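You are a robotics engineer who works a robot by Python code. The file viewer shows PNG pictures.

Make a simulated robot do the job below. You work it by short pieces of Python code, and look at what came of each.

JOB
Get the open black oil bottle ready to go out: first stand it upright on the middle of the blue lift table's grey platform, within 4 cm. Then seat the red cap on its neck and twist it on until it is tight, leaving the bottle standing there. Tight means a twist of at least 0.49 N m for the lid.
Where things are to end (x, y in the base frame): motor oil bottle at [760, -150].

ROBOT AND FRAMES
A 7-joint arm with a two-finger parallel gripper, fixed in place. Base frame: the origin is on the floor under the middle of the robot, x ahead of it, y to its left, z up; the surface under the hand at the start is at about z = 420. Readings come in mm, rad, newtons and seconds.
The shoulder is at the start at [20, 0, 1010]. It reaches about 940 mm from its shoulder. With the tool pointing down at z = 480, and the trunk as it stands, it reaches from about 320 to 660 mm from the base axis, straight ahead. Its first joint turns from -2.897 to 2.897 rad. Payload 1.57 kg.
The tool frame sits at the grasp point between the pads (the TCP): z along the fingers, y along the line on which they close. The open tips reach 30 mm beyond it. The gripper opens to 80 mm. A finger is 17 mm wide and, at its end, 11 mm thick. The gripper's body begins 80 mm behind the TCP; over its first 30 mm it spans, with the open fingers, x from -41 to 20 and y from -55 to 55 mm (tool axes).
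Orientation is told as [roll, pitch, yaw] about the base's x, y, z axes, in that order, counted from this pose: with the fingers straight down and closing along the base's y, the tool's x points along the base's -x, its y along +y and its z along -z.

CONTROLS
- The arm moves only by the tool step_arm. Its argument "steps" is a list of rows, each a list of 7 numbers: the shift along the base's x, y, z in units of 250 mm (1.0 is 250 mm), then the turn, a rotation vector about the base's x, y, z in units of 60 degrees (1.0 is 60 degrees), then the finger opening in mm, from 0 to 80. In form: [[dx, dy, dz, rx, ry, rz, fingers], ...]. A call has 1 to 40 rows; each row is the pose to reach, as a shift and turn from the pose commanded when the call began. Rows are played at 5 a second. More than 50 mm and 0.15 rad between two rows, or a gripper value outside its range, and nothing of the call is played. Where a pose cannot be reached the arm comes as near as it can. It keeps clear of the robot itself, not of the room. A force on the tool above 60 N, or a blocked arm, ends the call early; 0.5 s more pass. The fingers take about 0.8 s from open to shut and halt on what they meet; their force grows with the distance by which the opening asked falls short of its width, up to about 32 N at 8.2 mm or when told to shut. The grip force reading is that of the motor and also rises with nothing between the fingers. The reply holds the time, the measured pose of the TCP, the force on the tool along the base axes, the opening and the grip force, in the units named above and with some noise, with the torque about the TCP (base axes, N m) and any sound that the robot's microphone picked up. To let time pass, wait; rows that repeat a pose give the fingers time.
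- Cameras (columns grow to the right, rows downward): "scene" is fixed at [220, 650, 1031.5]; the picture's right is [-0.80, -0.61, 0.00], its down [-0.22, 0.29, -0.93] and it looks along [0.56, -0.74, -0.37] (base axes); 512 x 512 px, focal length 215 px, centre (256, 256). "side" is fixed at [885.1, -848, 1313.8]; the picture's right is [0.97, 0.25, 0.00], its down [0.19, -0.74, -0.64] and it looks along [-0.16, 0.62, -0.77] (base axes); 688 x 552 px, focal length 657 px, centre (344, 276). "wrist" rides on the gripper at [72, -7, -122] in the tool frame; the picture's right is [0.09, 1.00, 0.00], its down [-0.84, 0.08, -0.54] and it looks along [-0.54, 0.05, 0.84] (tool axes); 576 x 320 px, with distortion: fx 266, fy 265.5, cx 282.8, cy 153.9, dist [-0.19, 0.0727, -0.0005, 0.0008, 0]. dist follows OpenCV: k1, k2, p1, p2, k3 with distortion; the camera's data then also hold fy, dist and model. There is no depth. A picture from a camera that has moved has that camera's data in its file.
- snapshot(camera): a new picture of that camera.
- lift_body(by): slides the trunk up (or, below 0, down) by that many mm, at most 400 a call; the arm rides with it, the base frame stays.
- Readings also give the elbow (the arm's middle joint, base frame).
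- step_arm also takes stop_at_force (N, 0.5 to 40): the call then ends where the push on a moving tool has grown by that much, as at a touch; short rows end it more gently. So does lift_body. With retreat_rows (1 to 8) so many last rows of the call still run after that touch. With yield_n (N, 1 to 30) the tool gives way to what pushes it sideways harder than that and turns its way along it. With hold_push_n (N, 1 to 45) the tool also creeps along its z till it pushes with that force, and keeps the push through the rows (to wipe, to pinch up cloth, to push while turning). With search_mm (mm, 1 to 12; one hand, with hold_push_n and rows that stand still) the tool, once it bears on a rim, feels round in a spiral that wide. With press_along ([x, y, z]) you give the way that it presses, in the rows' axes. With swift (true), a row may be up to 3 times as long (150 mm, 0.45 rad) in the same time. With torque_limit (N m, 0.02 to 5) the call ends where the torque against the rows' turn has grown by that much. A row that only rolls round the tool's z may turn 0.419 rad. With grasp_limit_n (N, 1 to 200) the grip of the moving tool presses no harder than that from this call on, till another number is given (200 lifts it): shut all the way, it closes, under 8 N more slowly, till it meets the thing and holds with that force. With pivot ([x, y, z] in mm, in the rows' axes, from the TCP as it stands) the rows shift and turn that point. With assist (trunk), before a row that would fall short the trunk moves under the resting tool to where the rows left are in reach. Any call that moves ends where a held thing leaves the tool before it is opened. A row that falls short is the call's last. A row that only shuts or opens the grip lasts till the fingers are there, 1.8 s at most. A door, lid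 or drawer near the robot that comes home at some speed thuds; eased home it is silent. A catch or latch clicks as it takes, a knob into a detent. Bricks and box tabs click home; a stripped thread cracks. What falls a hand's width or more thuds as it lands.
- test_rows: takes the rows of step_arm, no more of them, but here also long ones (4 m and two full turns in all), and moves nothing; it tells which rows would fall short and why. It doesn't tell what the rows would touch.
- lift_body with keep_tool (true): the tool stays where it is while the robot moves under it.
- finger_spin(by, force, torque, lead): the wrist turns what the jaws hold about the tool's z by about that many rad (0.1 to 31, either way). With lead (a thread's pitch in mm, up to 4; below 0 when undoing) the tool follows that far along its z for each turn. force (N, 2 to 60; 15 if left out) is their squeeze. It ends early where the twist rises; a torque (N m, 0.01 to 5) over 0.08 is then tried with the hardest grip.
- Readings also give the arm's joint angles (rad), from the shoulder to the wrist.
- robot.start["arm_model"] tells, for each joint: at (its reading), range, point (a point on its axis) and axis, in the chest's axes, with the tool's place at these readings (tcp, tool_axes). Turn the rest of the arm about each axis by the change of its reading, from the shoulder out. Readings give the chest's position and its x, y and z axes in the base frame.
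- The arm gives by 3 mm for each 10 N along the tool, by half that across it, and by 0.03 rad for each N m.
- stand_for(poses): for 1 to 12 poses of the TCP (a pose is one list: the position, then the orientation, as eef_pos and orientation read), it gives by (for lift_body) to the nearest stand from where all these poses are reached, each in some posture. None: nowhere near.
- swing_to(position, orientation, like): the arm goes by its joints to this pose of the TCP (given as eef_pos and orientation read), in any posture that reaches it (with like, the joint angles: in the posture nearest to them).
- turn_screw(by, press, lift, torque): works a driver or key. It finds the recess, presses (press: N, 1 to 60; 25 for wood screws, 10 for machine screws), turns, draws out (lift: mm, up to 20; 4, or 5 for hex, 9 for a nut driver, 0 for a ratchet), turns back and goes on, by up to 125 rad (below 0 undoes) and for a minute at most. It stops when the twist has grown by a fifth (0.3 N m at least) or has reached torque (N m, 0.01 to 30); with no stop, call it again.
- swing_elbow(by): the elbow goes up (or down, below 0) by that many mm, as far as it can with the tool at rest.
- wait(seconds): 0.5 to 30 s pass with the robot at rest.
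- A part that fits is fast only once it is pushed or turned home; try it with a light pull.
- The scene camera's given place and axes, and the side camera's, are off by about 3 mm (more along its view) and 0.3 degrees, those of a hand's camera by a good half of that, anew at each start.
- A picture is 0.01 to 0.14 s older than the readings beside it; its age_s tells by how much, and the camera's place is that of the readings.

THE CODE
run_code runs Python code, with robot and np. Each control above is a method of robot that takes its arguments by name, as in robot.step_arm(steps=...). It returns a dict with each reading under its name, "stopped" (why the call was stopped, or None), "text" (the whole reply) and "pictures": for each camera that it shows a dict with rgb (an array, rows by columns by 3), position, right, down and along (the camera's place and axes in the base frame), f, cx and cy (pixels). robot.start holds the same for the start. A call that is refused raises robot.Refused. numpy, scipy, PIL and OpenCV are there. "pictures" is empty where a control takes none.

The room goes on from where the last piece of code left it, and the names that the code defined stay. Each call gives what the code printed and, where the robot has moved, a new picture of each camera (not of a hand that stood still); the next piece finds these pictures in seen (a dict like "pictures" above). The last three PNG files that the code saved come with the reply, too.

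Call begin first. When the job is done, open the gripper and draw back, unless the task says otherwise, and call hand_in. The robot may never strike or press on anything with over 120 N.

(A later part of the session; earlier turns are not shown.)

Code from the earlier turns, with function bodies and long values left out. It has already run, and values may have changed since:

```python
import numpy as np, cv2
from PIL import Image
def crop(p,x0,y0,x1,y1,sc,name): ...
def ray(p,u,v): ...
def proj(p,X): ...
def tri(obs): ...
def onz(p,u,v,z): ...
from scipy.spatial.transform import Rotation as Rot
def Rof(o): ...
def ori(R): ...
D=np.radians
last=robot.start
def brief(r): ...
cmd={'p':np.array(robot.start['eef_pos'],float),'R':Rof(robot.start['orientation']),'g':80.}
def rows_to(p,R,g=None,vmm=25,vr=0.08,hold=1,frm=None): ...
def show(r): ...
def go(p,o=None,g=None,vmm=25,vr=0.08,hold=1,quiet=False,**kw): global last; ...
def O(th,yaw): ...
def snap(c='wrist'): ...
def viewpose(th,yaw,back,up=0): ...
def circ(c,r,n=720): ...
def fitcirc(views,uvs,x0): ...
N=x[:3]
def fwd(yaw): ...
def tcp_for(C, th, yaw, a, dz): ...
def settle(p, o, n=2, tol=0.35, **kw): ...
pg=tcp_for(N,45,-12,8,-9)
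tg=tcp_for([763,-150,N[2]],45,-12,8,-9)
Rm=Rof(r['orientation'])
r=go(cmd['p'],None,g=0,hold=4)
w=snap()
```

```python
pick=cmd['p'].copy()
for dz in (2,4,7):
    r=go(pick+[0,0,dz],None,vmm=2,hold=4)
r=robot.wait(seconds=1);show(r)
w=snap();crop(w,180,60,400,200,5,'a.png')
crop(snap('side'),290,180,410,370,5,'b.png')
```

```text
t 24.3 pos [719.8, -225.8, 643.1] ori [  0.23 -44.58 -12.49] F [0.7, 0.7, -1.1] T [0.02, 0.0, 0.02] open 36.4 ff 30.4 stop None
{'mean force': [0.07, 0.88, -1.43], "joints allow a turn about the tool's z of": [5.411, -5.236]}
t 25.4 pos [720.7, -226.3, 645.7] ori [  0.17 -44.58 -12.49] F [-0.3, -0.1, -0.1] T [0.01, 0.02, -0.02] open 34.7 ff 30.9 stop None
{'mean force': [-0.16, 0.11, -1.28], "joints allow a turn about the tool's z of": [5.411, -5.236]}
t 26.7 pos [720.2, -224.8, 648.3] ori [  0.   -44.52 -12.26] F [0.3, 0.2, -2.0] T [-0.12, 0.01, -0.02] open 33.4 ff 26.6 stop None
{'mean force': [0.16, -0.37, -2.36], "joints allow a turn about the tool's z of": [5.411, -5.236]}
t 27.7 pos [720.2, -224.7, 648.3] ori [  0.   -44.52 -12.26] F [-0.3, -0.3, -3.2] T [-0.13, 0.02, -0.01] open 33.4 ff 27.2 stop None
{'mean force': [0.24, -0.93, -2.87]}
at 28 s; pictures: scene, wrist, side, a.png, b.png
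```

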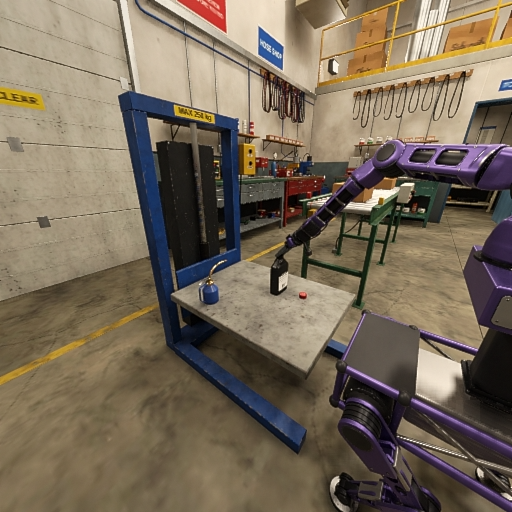

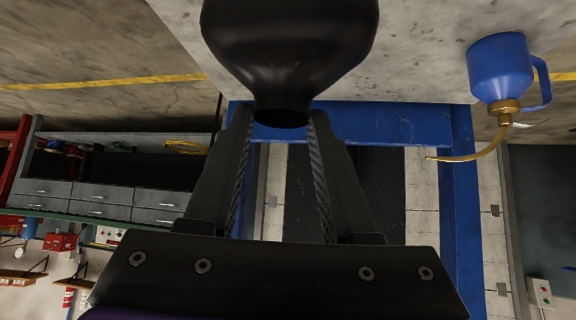

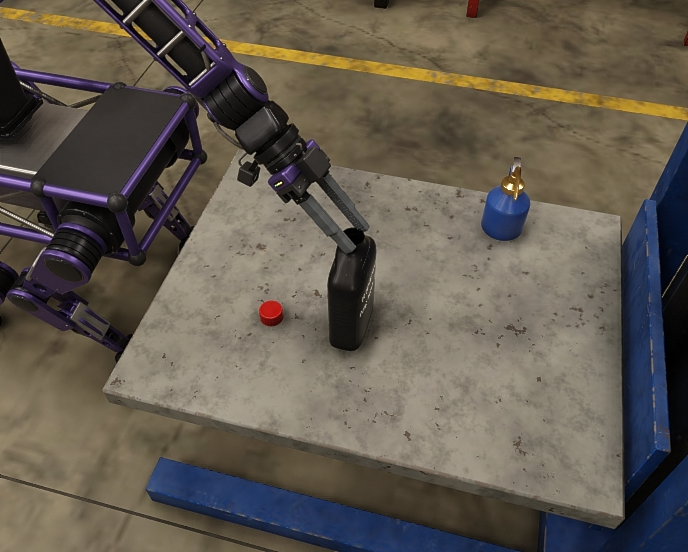

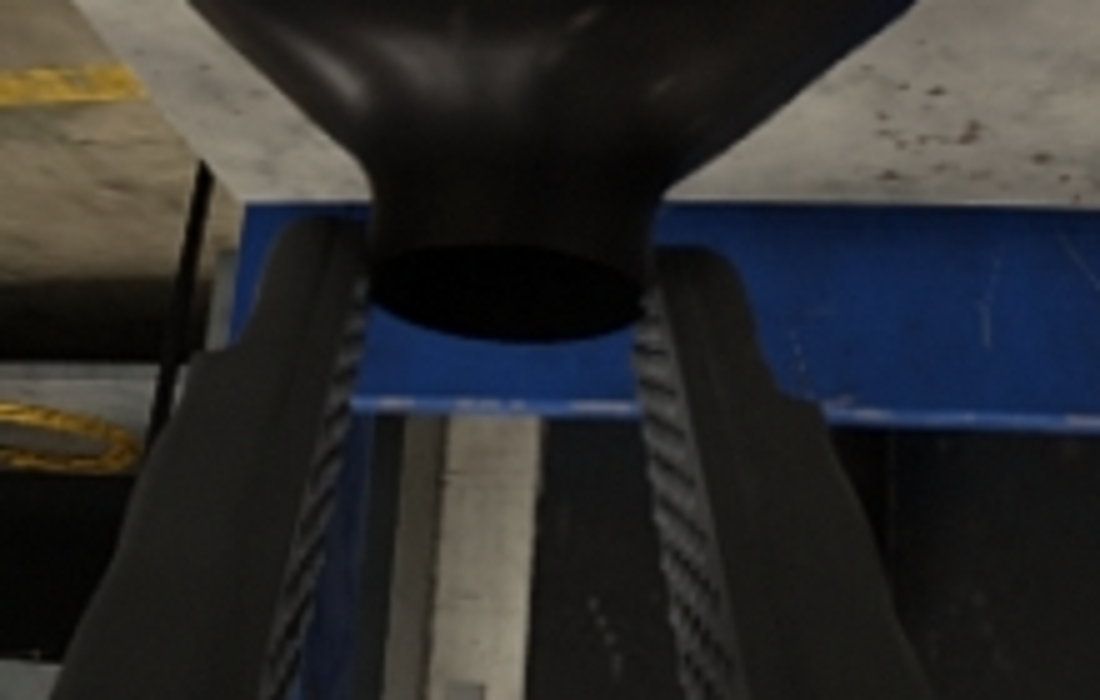

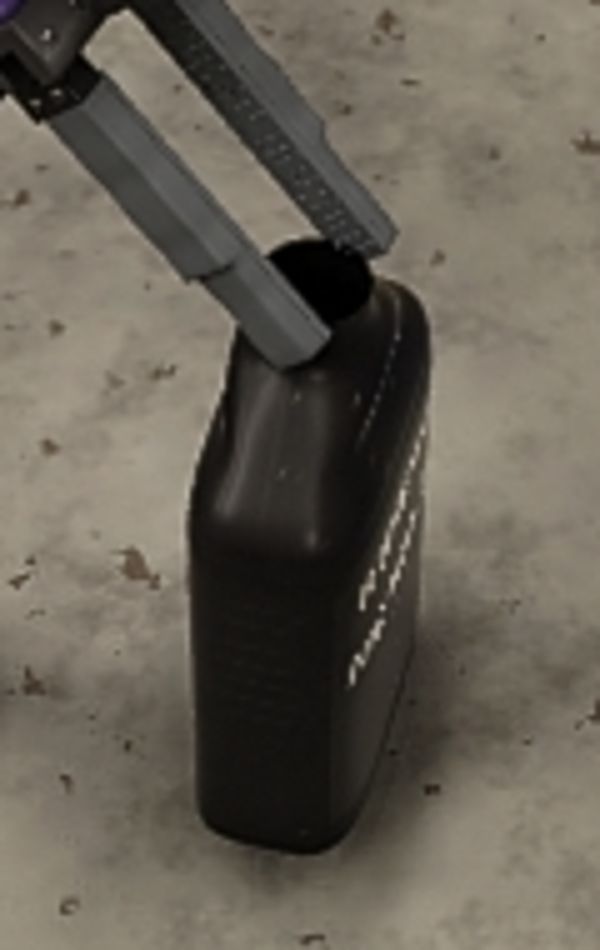

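```python
for dz in (8.5,10):
    r=go(pick+[0,0,dz],None,vmm=2,hold=5)
w=snap();crop(w,180,60,400,200,5,'a.png')
crop(snap('side'),290,180,410,370,5,'b.png')
```

```text
t 29.1 pos [720.5, -224.9, 648.8] ori [ -0.11 -44.35 -12.32] F [-0.7, 0.4, -4.3] T [-0.09, 0.02, -0.02] open 33.1 ff 26.7 stop None
{'mean force': [-0.21, -0.12, -4.43], "joints allow a turn about the tool's z of": [5.411, -5.236]}
t 30.4 pos [721.0, -226.2, 649.6] ori [  0.23 -44.52 -12.66] F [-0.8, -0.4, -5.5] T [0.0, 0.08, 0.01] open 33.1 ff 26.3 stop None
{'mean force': [-0.02, -0.12, -5.67], "joints allow a turn about the tool's z of": [5.411, -5.236]}
at 30 s; pictures: scene, wrist, side, a.png, b.png
```

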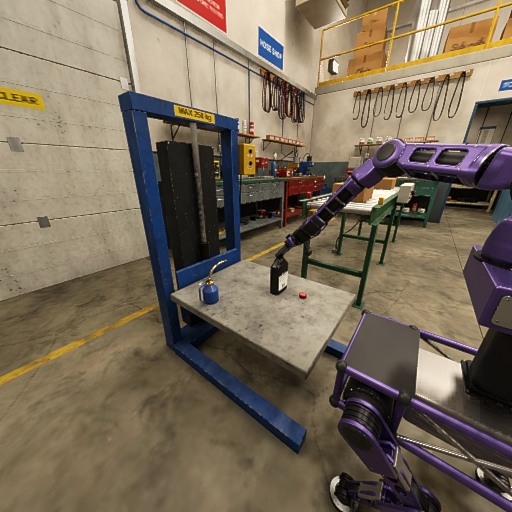

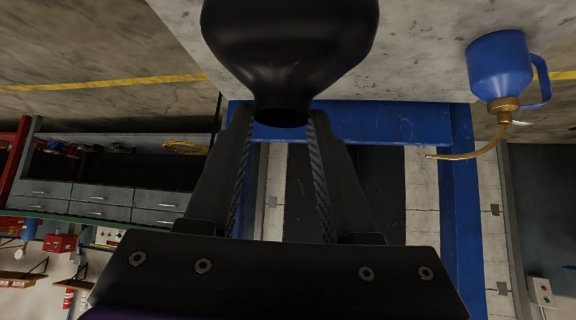

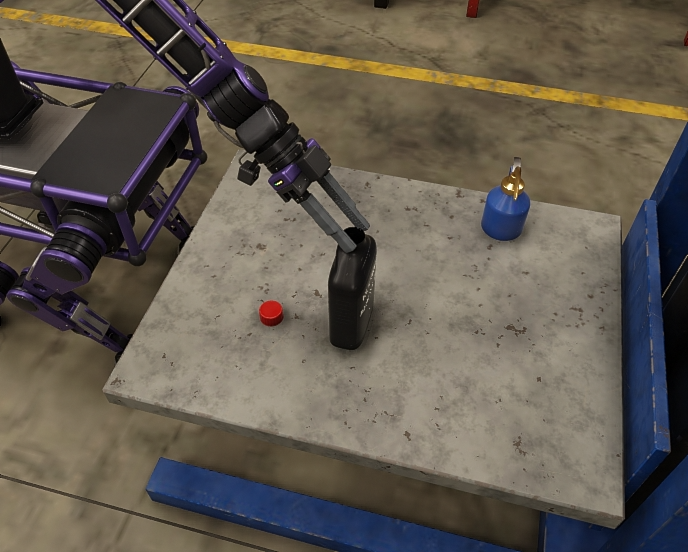

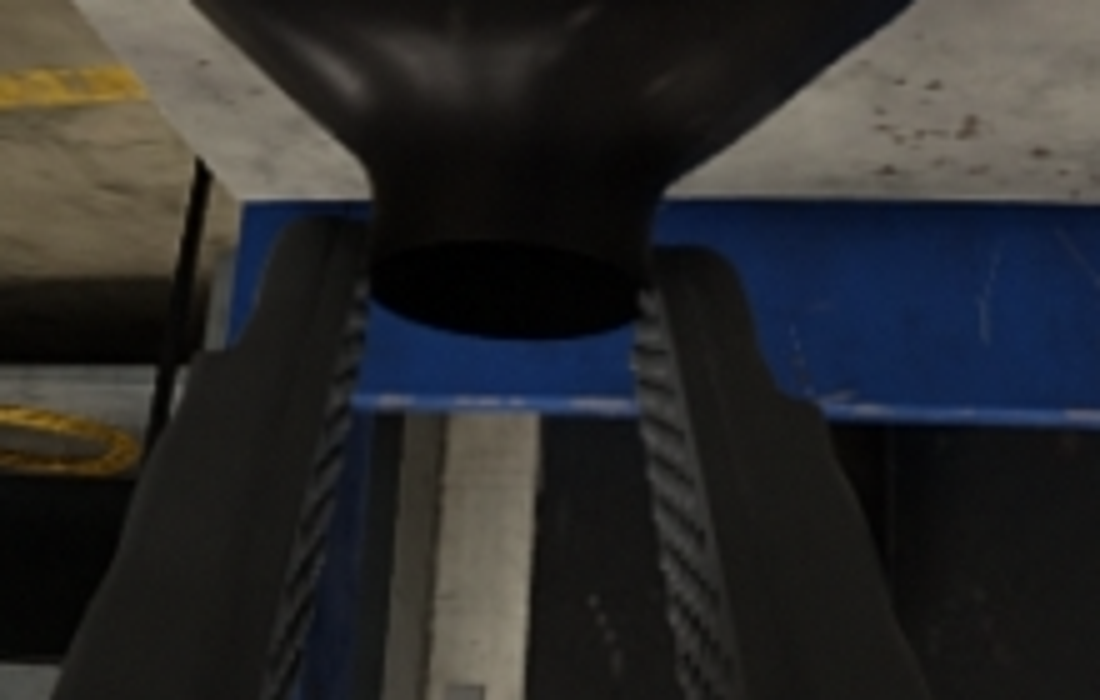

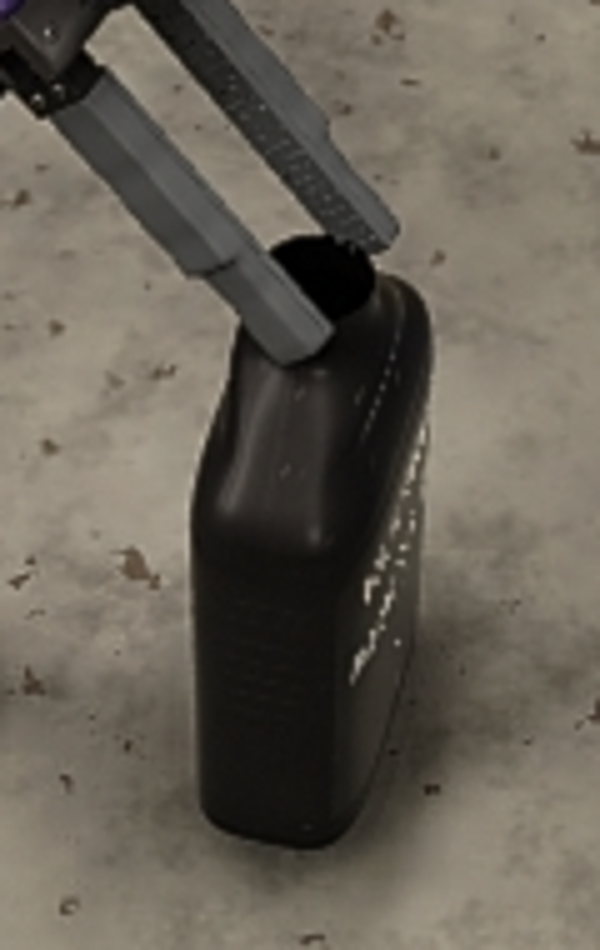

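```python
w0=snap()
r=go(pick+[0,0,13],None,vmm=2,hold=3)
w1=snap()
r=robot.wait(seconds=3);show(r)
w2=snap()
def strip(ws,box,sc,name,gam=0.55):
    ims=[]
    for w in ws:
        a=np.array(Image.fromarray(w['rgb']).crop(box).resize(((box[2]-box[0])*sc,(box[3]-box[1])*sc),Image.BICUBIC)).astype(float)
        ims.append((255*(a/255)**gam).astype(np.uint8))
    Image.fromarray(np.vstack(ims)).save(name)
strip([w0,w1,w2],(220,85,345,140),7,'a.png')
for w in (w0,w1,w2):
    b=w['rgb'][120:135,278:286,2].astype(float).mean(1); print(b.round(0))
```

```text
t 31.5 pos [720.6, -226.6, 656.4] ori [  0.29 -44.63 -12.72] F [0.2, -0.2, -0.1] T [0.01, -0.01, 0.01] open 35.4 ff 0.5 stop None
{'mean force': [0.22, 0.64, -0.64], "joints allow a turn about the tool's z of": [5.411, -5.236]}
t 34.6 pos [722.0, -225.9, 653.9] ori [  0.17 -44.63 -12.49] F [0.3, 0.7, 0.5] T [-0.05, 0.0, 0.02] open 32.9 ff 32.0 stop None
{'mean force': [-0.01, 0.64, 0.2]}
[ 2.  2.  2.  2.  3.  4.  8. 26. 73. 87. 90. 91. 91. 92. 92.]
[ 99.  99.  99.  99.  98.  98.  98.  99. 100. 100. 100. 100. 100.  99.
  97.]
[ 98.  98.  98.  98.  97.  97.  97.  98.  98.  99. 100. 101. 101. 100.
  99.]
at 35 s; pictures: scene, wrist, side, a.png
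```

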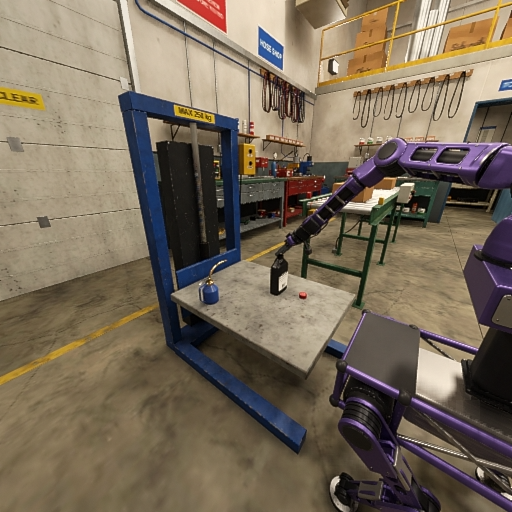

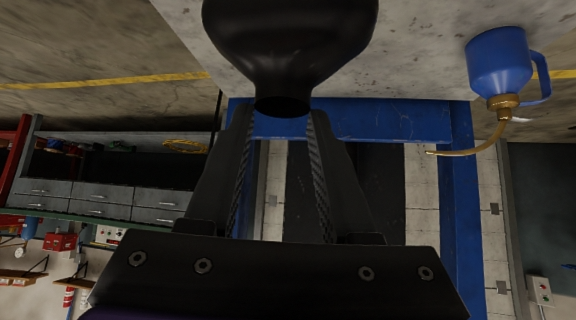

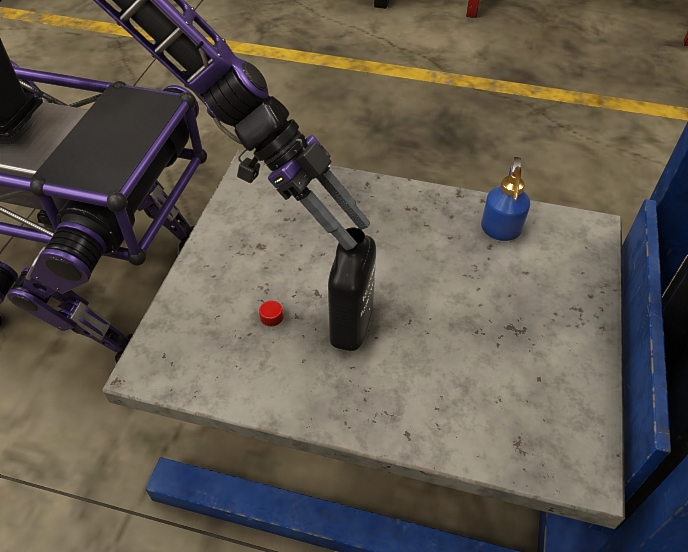

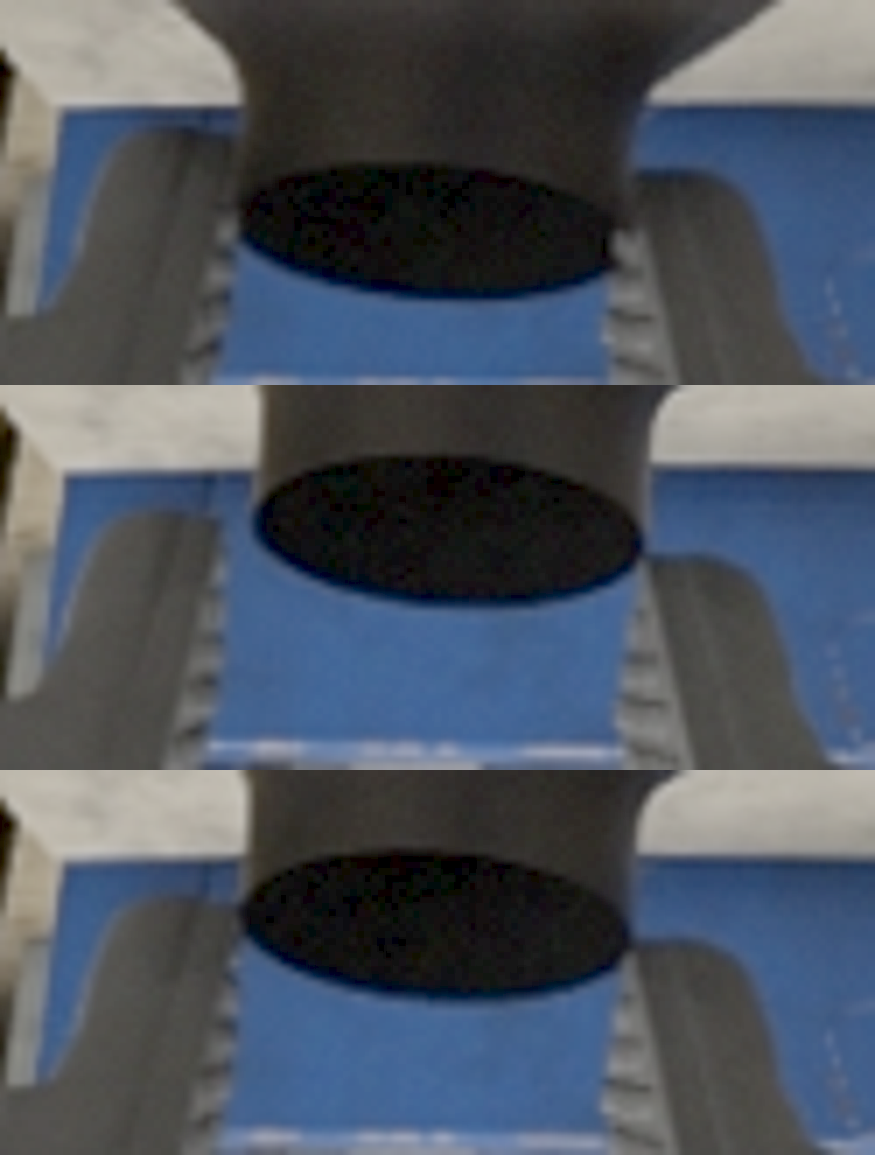

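```python
r=go(cmd['p'],None,g=60,hold=4)
r=go(cmd['p']+[-15,3,12],None,hold=2)
V2=[]
for th,yaw,back in [(35,-30,60),(35,5,60),(65,-12,60)]:
    p,o=viewpose(th,yaw,back)
    go(p,o,hold=3); V2.append(snap())
def tile(Vs,X,name,half=50,sc=6,r=None,gam=0.6):
    ims=[];orgs=[]
    for v in Vs:
        u,w=proj(v,X)[0]; x0,y0=int(u)-half,int(w)-half
        a=np.array(Image.fromarray(v['rgb']).crop((x0,y0,x0+2*half,y0+2*half)).resize((2*half*sc,2*half*sc),Image.BICUBIC)).astype(float)
        a=(255*(a/255)**gam).astype(np.uint8).copy()
        if r:
            for q in proj(v,circ(X,r,37)): cv2.circle(a,(int((q[0]-x0)*sc),int((q[1]-y0)*sc)),1,(0,255,0),-1)
        ims.append(a);orgs.append((x0,y0))
    Image.fromarray(np.hstack(ims)).save(name); return orgs
print(tile(V2,N,'a.png',half=40,r=16.5))
```

```text
t 35.9 pos [722.0, -226.2, 653.9] ori [  0.17 -44.63 -12.49] F [0.4, 0.1, 0.2] T [0.03, 0.0, -0.01] open 60.1 ff 0.0 stop None
{'mean force': [-0.14, 0.02, 0.03], "joints allow a turn about the tool's z of": [5.411, -5.236]}
t 36.6 pos [706.1, -223.7, 665.9] ori [  0.17 -44.63 -12.49] F [0.3, 0.0, 0.2] T [0.03, 0.0, 0.02] open 60.1 ff 0.0 stop None
{'mean force': [-0.29, -0.18, 0.32], "joints allow a turn about the tool's z of": [5.411, -5.236]}
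t 38.3 pos [703.8, -210.8, 677.0] ori [ -0.23 -34.95 -29.79] F [0.2, -0.1, 0.5] T [0.0, -0.02, 0.02] open 60.1 ff 0.0 stop None
{'mean force': [0.05, -0.27, 0.14], "joints allow a turn about the tool's z of": [5.411, -1.396]}
t 40.6 pos [698.7, -230.7, 676.3] ori [  0.06 -34.78   5.16] F [-0.5, 0.4, -0.3] T [-0.03, 0.03, -0.01] open 60.1 ff 0.2 stop None
{'mean force': [-0.02, 0.26, 0.13], "joints allow a turn about the tool's z of": [6.283, 0.0]}
t 43.1 pos [679.3, -216.8, 654.3] ori [ -0.17 -64.86 -11.86] F [-0.4, 0.2, -0.3] T [-0.01, 0.01, -0.01] open 60.1 ff 0.0 stop None
{'mean force': [0.03, -0.02, 0.34], "joints allow a turn about the tool's z of": [4.712, -4.538]}
[(242, 62), (241, 63), (241, 64)]
at 43 s; pictures: scene, wrist, side, a.png
```

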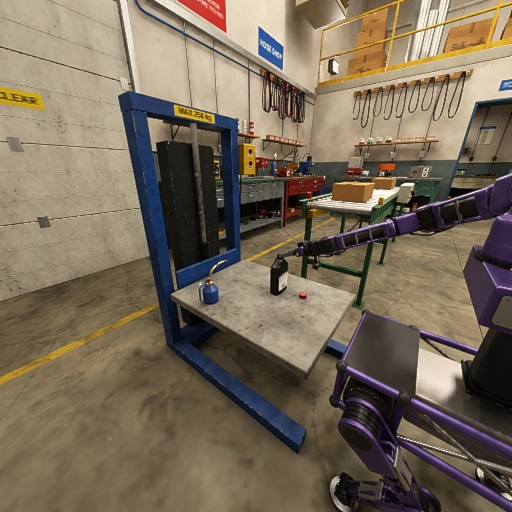

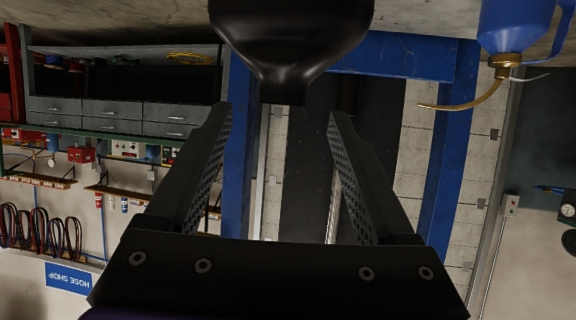

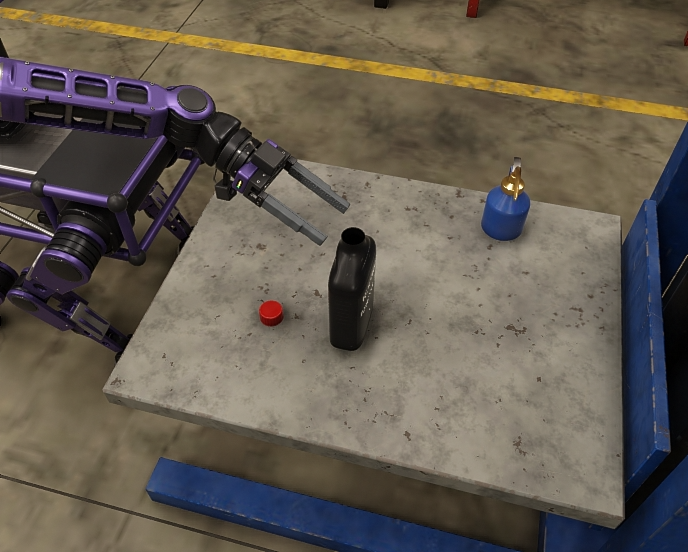

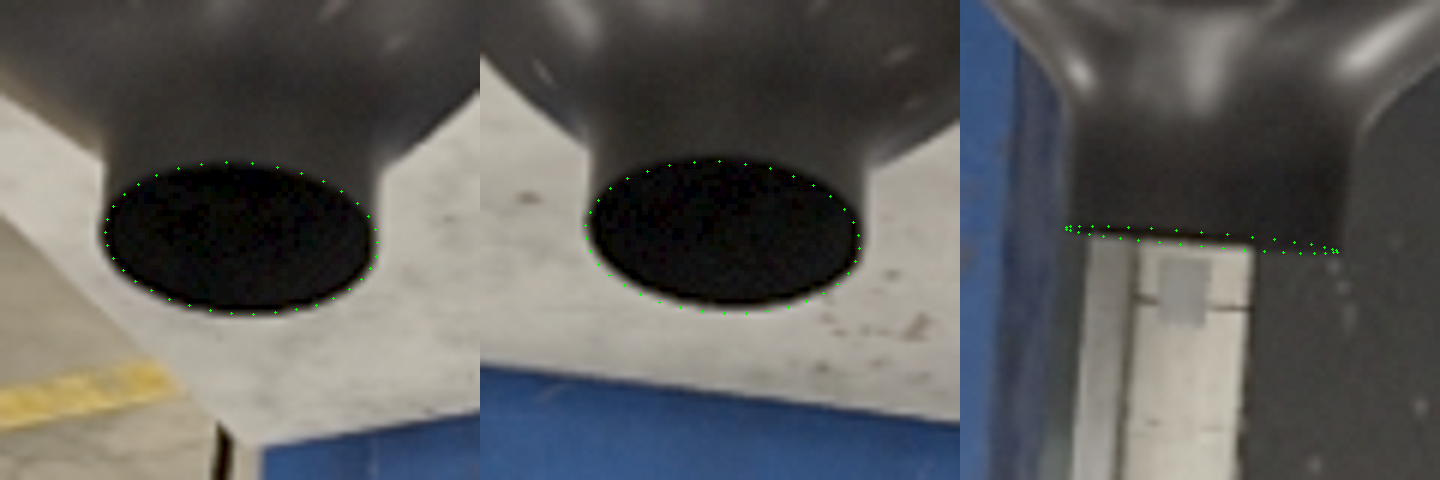

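```python
def trim(p,o=None,n=3,tol=0.8,gain=0.6):
    r=last
    for i in range(n):
        e=np.array(p)-r['eef_pos']
        if np.linalg.norm(e)<tol: break
        r=go(cmd['p']+gain*e,None,hold=2,quiet=True)
    show(r); return r
pg=tcp_for(N,65,-12,10,-2.6); print(pg)
go(pg,O(65,-12),vmm=8,hold=2)
r=trim(pg)
r=go(cmd['p'],None,g=40,hold=3)
r=go(cmd['p'],None,g=0,hold=4)
for i in range(3):
    r=go(cmd['p'],None,hold=3)
w=snap();strip([w],(220,75,345,150),7,'a.png')
```

```text
[ 715.97639238 -224.41615738  639.26854785]
t 44.8 pos [716.3, -223.1, 638.5] ori [ -0.17 -64.86 -11.86] F [0.3, 0.4, -0.8] T [0.0, 0.01, -0.01] open 60.1 ff 0.1 stop None
{'mean force': [0.08, 0.09, 0.32], "joints allow a turn about the tool's z of": [4.712, -4.538]}
t 46.9 pos [715.8, -225.2, 638.8] ori [ -0.29 -64.86 -11.75] F [-0.7, 0.5, -1.0] T [0.0, 0.0, 0.0] open 60.1 ff 0.0 stop None
{'mean force': [0.08, -0.06, -0.05], "joints allow a turn about the tool's z of": [4.712, -4.538]}
t 48.1 pos [717.3, -224.6, 639.4] ori [ -0.29 -64.86 -11.86] F [0.0, -0.8, 0.5] T [-0.01, 0.0, -0.01] open 39.8 ff 0.1 stop None
{'mean force': [-0.21, -0.19, -0.11], "joints allow a turn about the tool's z of": [4.712, -4.538]}
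t 49.5 pos [714.8, -224.1, 638.8] ori [-6.000e-02 -6.486e+01 -1.186e+01] F [0.6, 0.2, 0.7] T [0.04, -0.04, -0.01] open 33.6 ff 32.4 stop None
{'mean force': [0.19, 0.8, 0.61], "joints allow a turn about the tool's z of": [4.712, -4.538]}
t 50.4 pos [714.7, -224.2, 638.8] ori [-6.000e-02 -6.497e+01 -1.192e+01] F [0.6, 1.2, 1.2] T [0.04, -0.08, -0.02] open 33.6 ff 32.2 stop None
{'mean force': [0.76, 1.08, 1.22], "joints allow a turn about the tool's z of": [4.712, -4.538]}
t 51.3 pos [714.7, -224.2, 638.8] ori [-6.000e-02 -6.497e+01 -1.186e+01] F [0.5, 1.1, 1.3] T [0.02, -0.05, 0.02] open 33.6 ff 31.7 stop None
{'mean force': [0.74, 1.04, 1.64], "joints allow a turn about the tool's z of": [4.712, -4.538]}
t 52.2 pos [714.7, -224.2, 638.8] ori [-6.000e-02 -6.486e+01 -1.186e+01] F [0.1, 1.6, 2.1] T [0.03, -0.05, 0.01] open 33.6 ff 32.1 stop None
{'mean force': [0.68, 1.08, 1.72], "joints allow a turn about the tool's z of": [4.712, -4.538]}
at 52 s; pictures: scene, wrist, side, a.png
```

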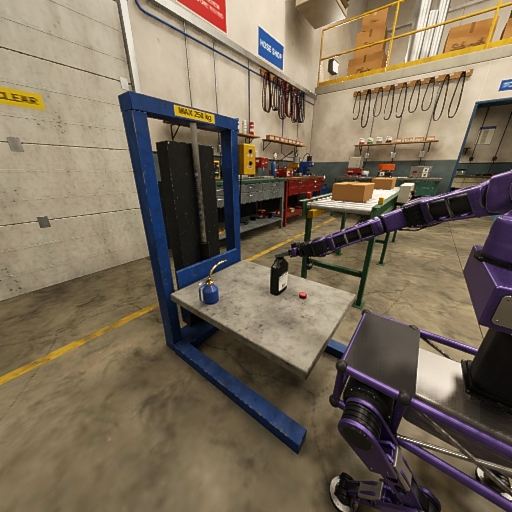

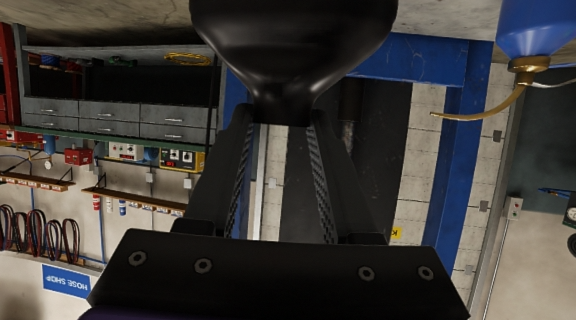

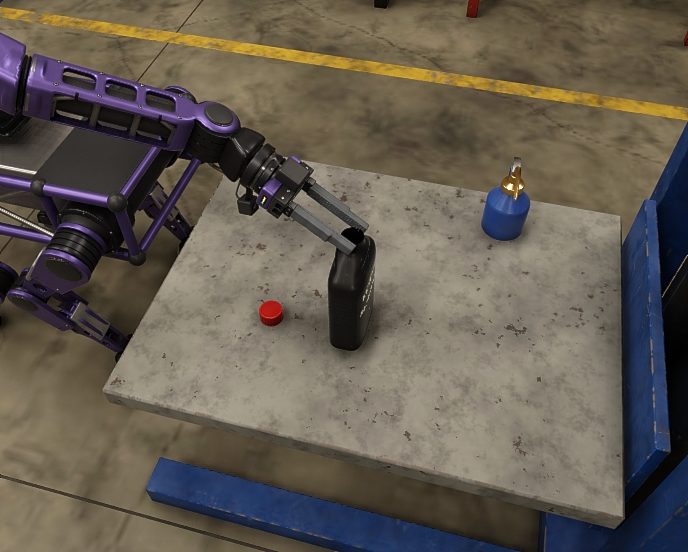

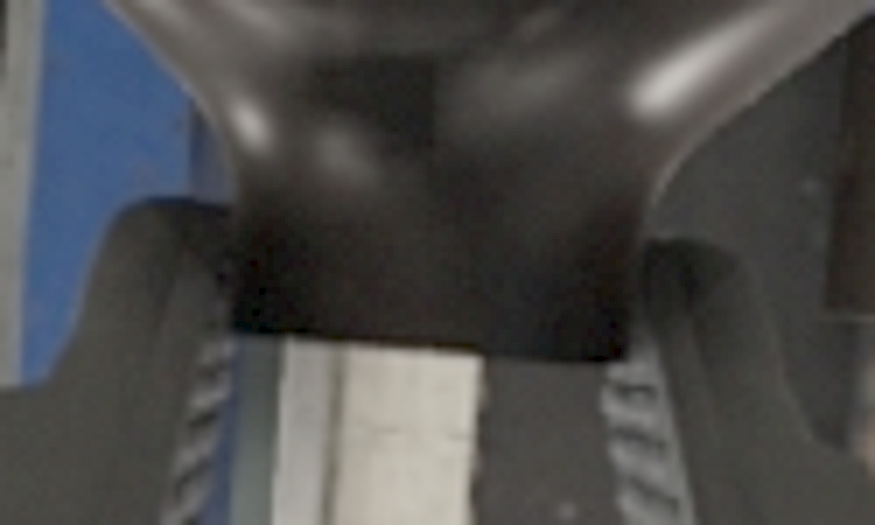

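```python
pick=cmd['p'].copy(); pick_meas=np.array(last['eef_pos'])
ws=[snap()]
for dz in (4,7):
    r=go(pick+[0,0,dz],None,vmm=2,hold=3); ws.append(snap())
r=robot.wait(seconds=1.5);show(r); ws.append(snap())
strip(ws,(220,95,345,135),7,'a.png')
```

```text
t 53.3 pos [716.3, -224.0, 642.0] ori [ -0.23 -64.8  -11.8 ] F [0.0, -0.2, -6.2] T [0.01, 0.1, 0.02] open 33.0 ff 31.9 stop None
{'mean force': [-0.02, -0.02, -5.82], "joints allow a turn about the tool's z of": [4.712, -4.538]}
t 54.4 pos [715.9, -223.8, 645.2] ori [ -0.17 -64.8  -11.86] F [0.4, -0.3, -5.2] T [0.05, 0.08, -0.01] open 33.0 ff 31.5 stop None
{'mean force': [-0.14, -0.1, -5.76], "joints allow a turn about the tool's z of": [4.887, -4.538]}
t 55.9 pos [715.9, -223.8, 645.1] ori [ -0.23 -64.8  -11.86] F [-0.1, 0.3, -5.3] T [0.02, 0.06, -0.02] open 33.0 ff 32.0 stop None
{'mean force': [-0.04, 0.03, -5.41]}
at 56 s; pictures: scene, wrist, side, a.png
```

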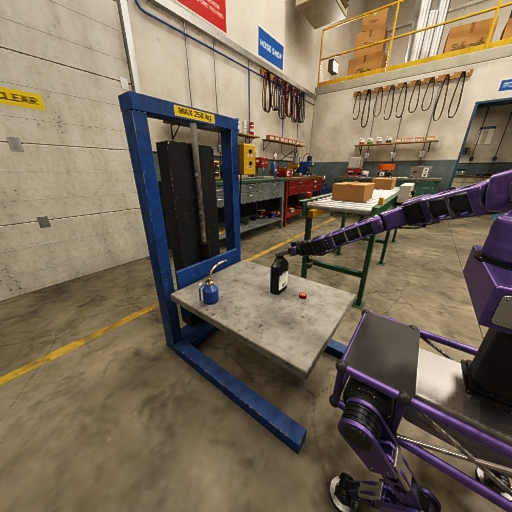

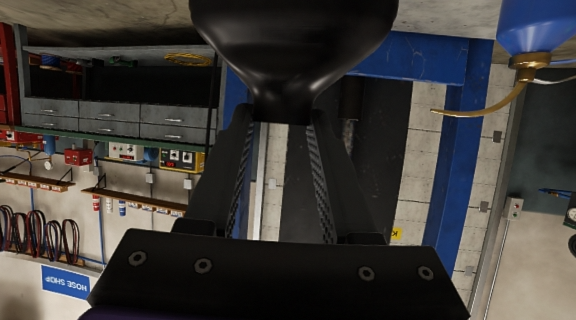

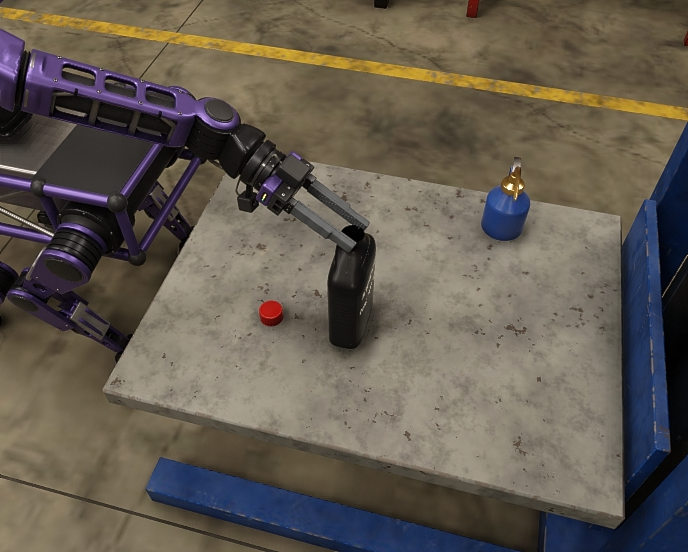

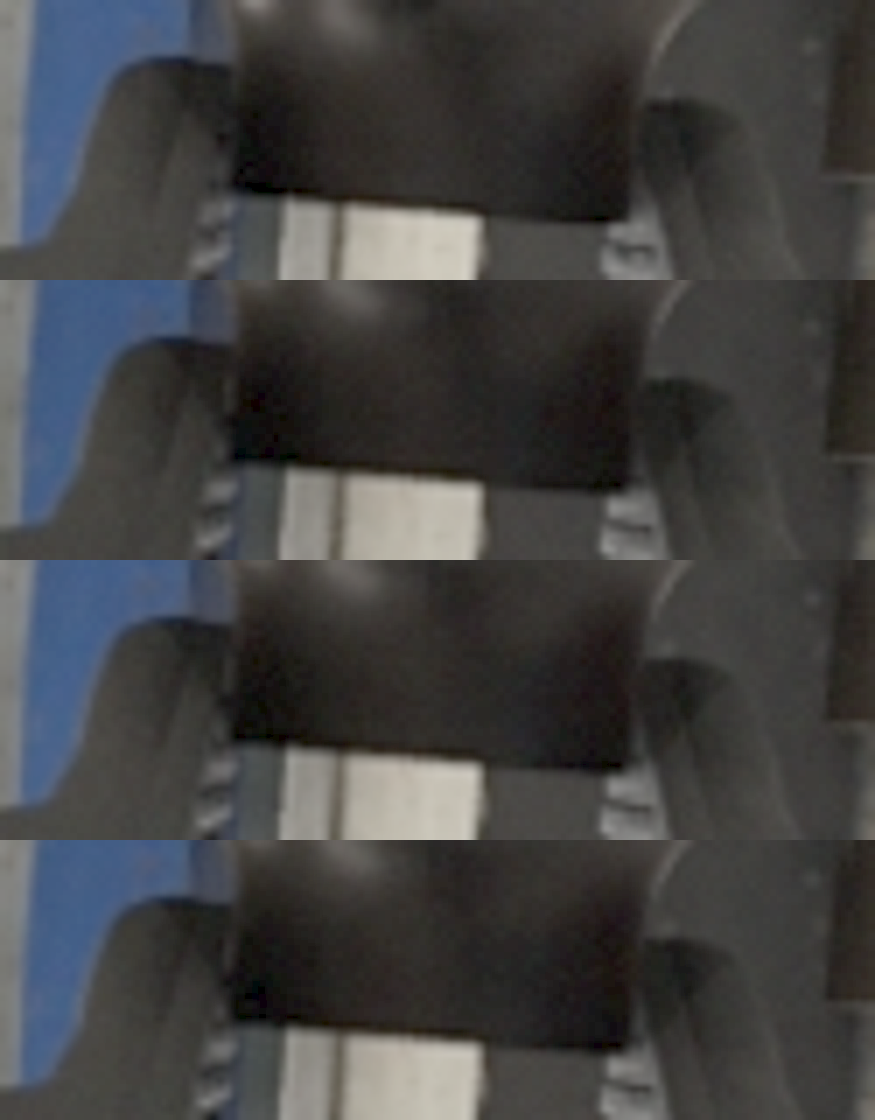

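```python
d=np.array([761-N[0],-150-N[1],0])
rows=rows_to(pick+[0,0,10]+d,cmd['R'],vmm=5); print(robot.test_rows(steps=rows)['text'])
r=go(pick+[0,0,10],None,vmm=2,hold=0)
r=go(pick+[0,0,10]+d,None,vmm=5,hold=3)
ws=[snap()]
if r['stopped'] is None and r['mean force'][2]<-4.5:
    for dz in (5,3,1.5,0.5,-0.5,-1.5):
        r=go(pick+[0,0,dz]+d,None,vmm=1.5,hold=3)
        if r['mean force'][2]>-1: break
ws.append(snap())
strip(ws,(220,95,345,135),7,'a.png')
```

```text
every row is in reach
t 56.5 pos [716.2, -225.9, 647.8] ori [ -0.17 -64.57 -11.97] F [-0.2, -0.1, -4.6] T [0.02, 0.07, 0.0] open 33.0 ff 32.4 stop None
{"joints allow a turn about the tool's z of": [4.887, -4.538]}
t 60.6 pos [743.1, -147.8, 648.5] ori [ -0.17 -64.74 -11.86] F [0.2, -0.1, -5.6] T [0.03, 0.08, -0.02] open 33.0 ff 32.6 stop None
{'mean force': [0.04, 0.01, -5.83], "joints allow a turn about the tool's z of": [4.712, -4.712]}
t 62.1 pos [744.9, -147.6, 642.7] ori [ -0.11 -64.74 -11.97] F [0.4, -0.4, -5.5] T [0.05, 0.07, 0.02] open 33.0 ff 31.5 stop None
{'mean force': [-0.18, -0.4, -5.65], "joints allow a turn about the tool's z of": [4.712, -4.712]}
t 63.2 pos [743.8, -145.6, 642.1] ori [ -0.17 -64.74 -11.86] F [-0.7, 0.2, -5.2] T [0.05, 0.09, -0.02] open 33.0 ff 31.8 stop None
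{'mean force': [-0.03, -0.09, -5.56], "joints allow a turn about the tool's z of": [4.712, -4.712]}
t 64.1 pos [744.2, -145.8, 639.5] ori [ -0.17 -64.74 -11.86] F [-0.4, -0.7, -5.5] T [0.05, 0.04, 0.0] open 33.0 ff 31.9 stop None
{'mean force': [-0.01, -0.02, -5.29], "joints allow a turn about the tool's z of": [4.712, -4.712]}
t 65.0 pos [744.1, -146.0, 639.5] ori [ -0.29 -64.8  -11.75] F [0.0, 1.3, -1.4] T [0.02, 0.07, -0.01] open 33.0 ff 31.9 stop None
{'mean force': [-0.7, 0.56, -2.11], "joints allow a turn about the tool's z of": [4.712, -4.712]}
t 65.9 pos [743.9, -145.9, 639.4] ori [ -0.29 -64.86 -11.75] F [-0.6, 0.8, 0.2] T [-0.01, 0.07, 0.01] open 33.0 ff 32.3 stop None
{'mean force': [-0.73, 0.36, -0.51], "joints allow a turn about the tool's z of": [4.712, -4.712]}
at 66 s; pictures: scene, wrist, side, a.png
```

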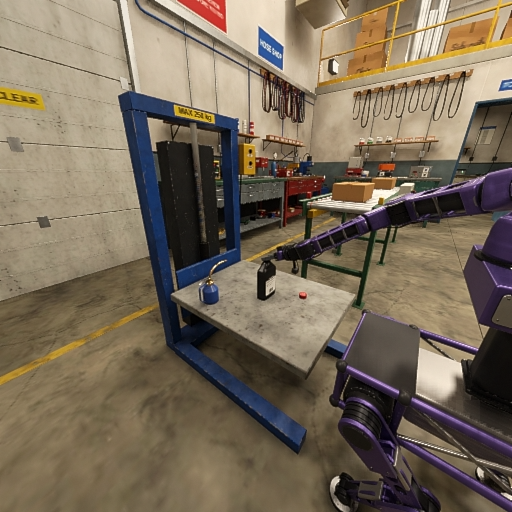

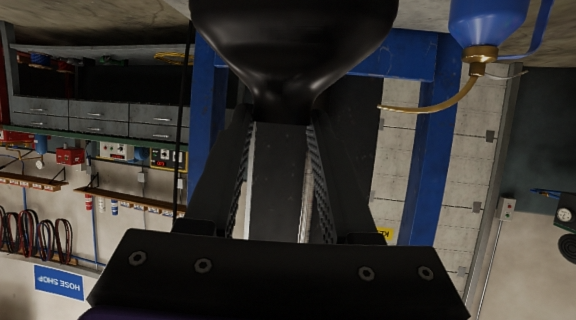

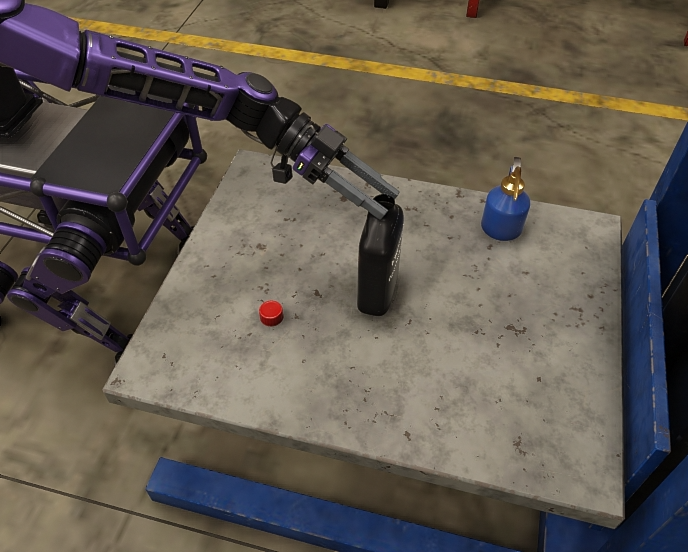

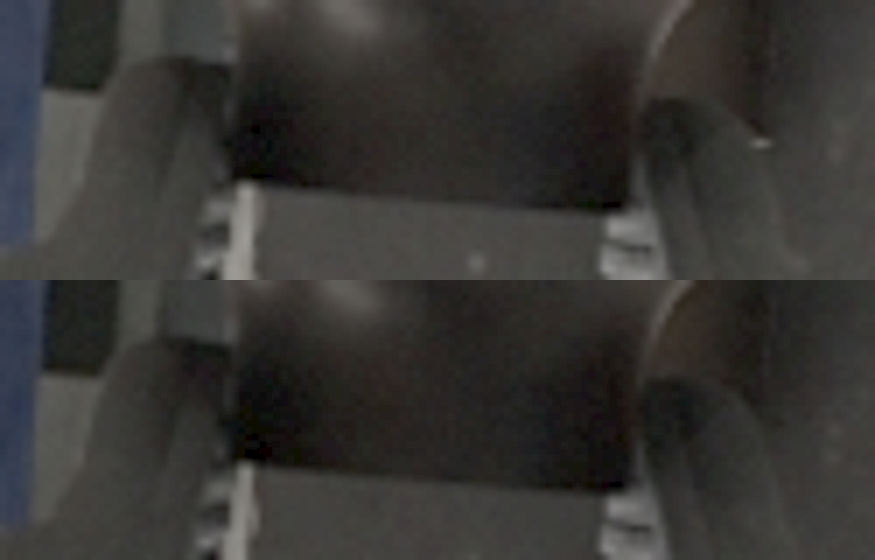

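```python
r=go(cmd['p'],None,g=38,hold=3)
r=go(cmd['p'],None,g=60,hold=3)
N1=N+d
N_old=N.copy(); N=N1.copy()
r=go(cmd['p']-50*cmd['R'][:,2]+[0,0,3],None,vmm=10,hold=3)
V3=[snap()]
for th,yaw,back in [(45,15,60),(45,-40,60),(35,-12,60)]:
    p,o=viewpose(th,yaw,back)
    print(robot.test_rows(steps=rows_to(p,Rof(o)))['text'])
    go(p,o,hold=3); V3.append(snap())
orgs=tile(V3[:2],N,'a.png',half=40,sc=8,r=16.5);orgs+=tile(V3[2:],N,'b.png',half=40,sc=8,r=16.5);print(orgs)
```

```text
t 68.0 pos [743.9, -145.9, 639.4] ori [ -0.29 -64.86 -11.75] F [0.8, -0.4, 0.3] T [0.02, -0.01, -0.03] open 37.8 ff 0.0 stop None
{'mean force': [0.07, 0.08, -0.76], "joints allow a turn about the tool's z of": [4.712, -4.712]}
t 69.2 pos [743.9, -145.8, 639.4] ori [ -0.29 -64.86 -11.75] F [0.6, 0.3, -0.5] T [0.01, 0.02, -0.01] open 60.2 ff 0.1 stop None
{'mean force': [-0.19, -0.01, 0.11], "joints allow a turn about the tool's z of": [4.712, -4.712]}
t 71.0 pos [698.3, -137.2, 663.2] ori [ -0.29 -64.86 -11.75] F [-0.4, -0.5, 0.2] T [0.0, 0.01, 0.02] open 60.2 ff 0.0 stop None
{'mean force': [0.15, 0.22, 0.05], "joints allow a turn about the tool's z of": [4.712, -4.712]}
every row is in reach
t 73.3 pos [721.0, -160.0, 671.2] ori [ -0.23 -44.86  15.3 ] F [-0.4, 0.2, -0.7] T [0.02, -0.01, -0.02] open 60.2 ff 0.0 stop None
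{'mean force': [-0.15, 0.08, 0.02], "joints allow a turn about the tool's z of": [5.236, -3.142]}
every row is in reach
t 76.4 pos [728.2, -123.3, 671.0] ori [  0.   -44.98 -39.71] F [0.7, 0.4, 0.4] T [-0.01, 0.01, 0.0] open 60.2 ff 0.0 stop None
{'mean force': [0.14, 0.41, -0.08], "joints allow a turn about the tool's z of": [4.712, -1.92]}
every row is in reach
t 78.5 pos [726.6, -143.3, 679.2] ori [ -0.23 -35.24 -11.97] F [0.3, 0.4, -0.1] T [0.01, -0.01, -0.04] open 60.2 ff 0.1 stop None
{'mean force': [-0.53, 0.06, -0.35], "joints allow a turn about the tool's z of": [5.411, -1.047]}
[(243, 50), (241, 60), (242, 63), (242, 62)]
at 79 s; pictures: scene, wrist, side, a.png, b.png
```

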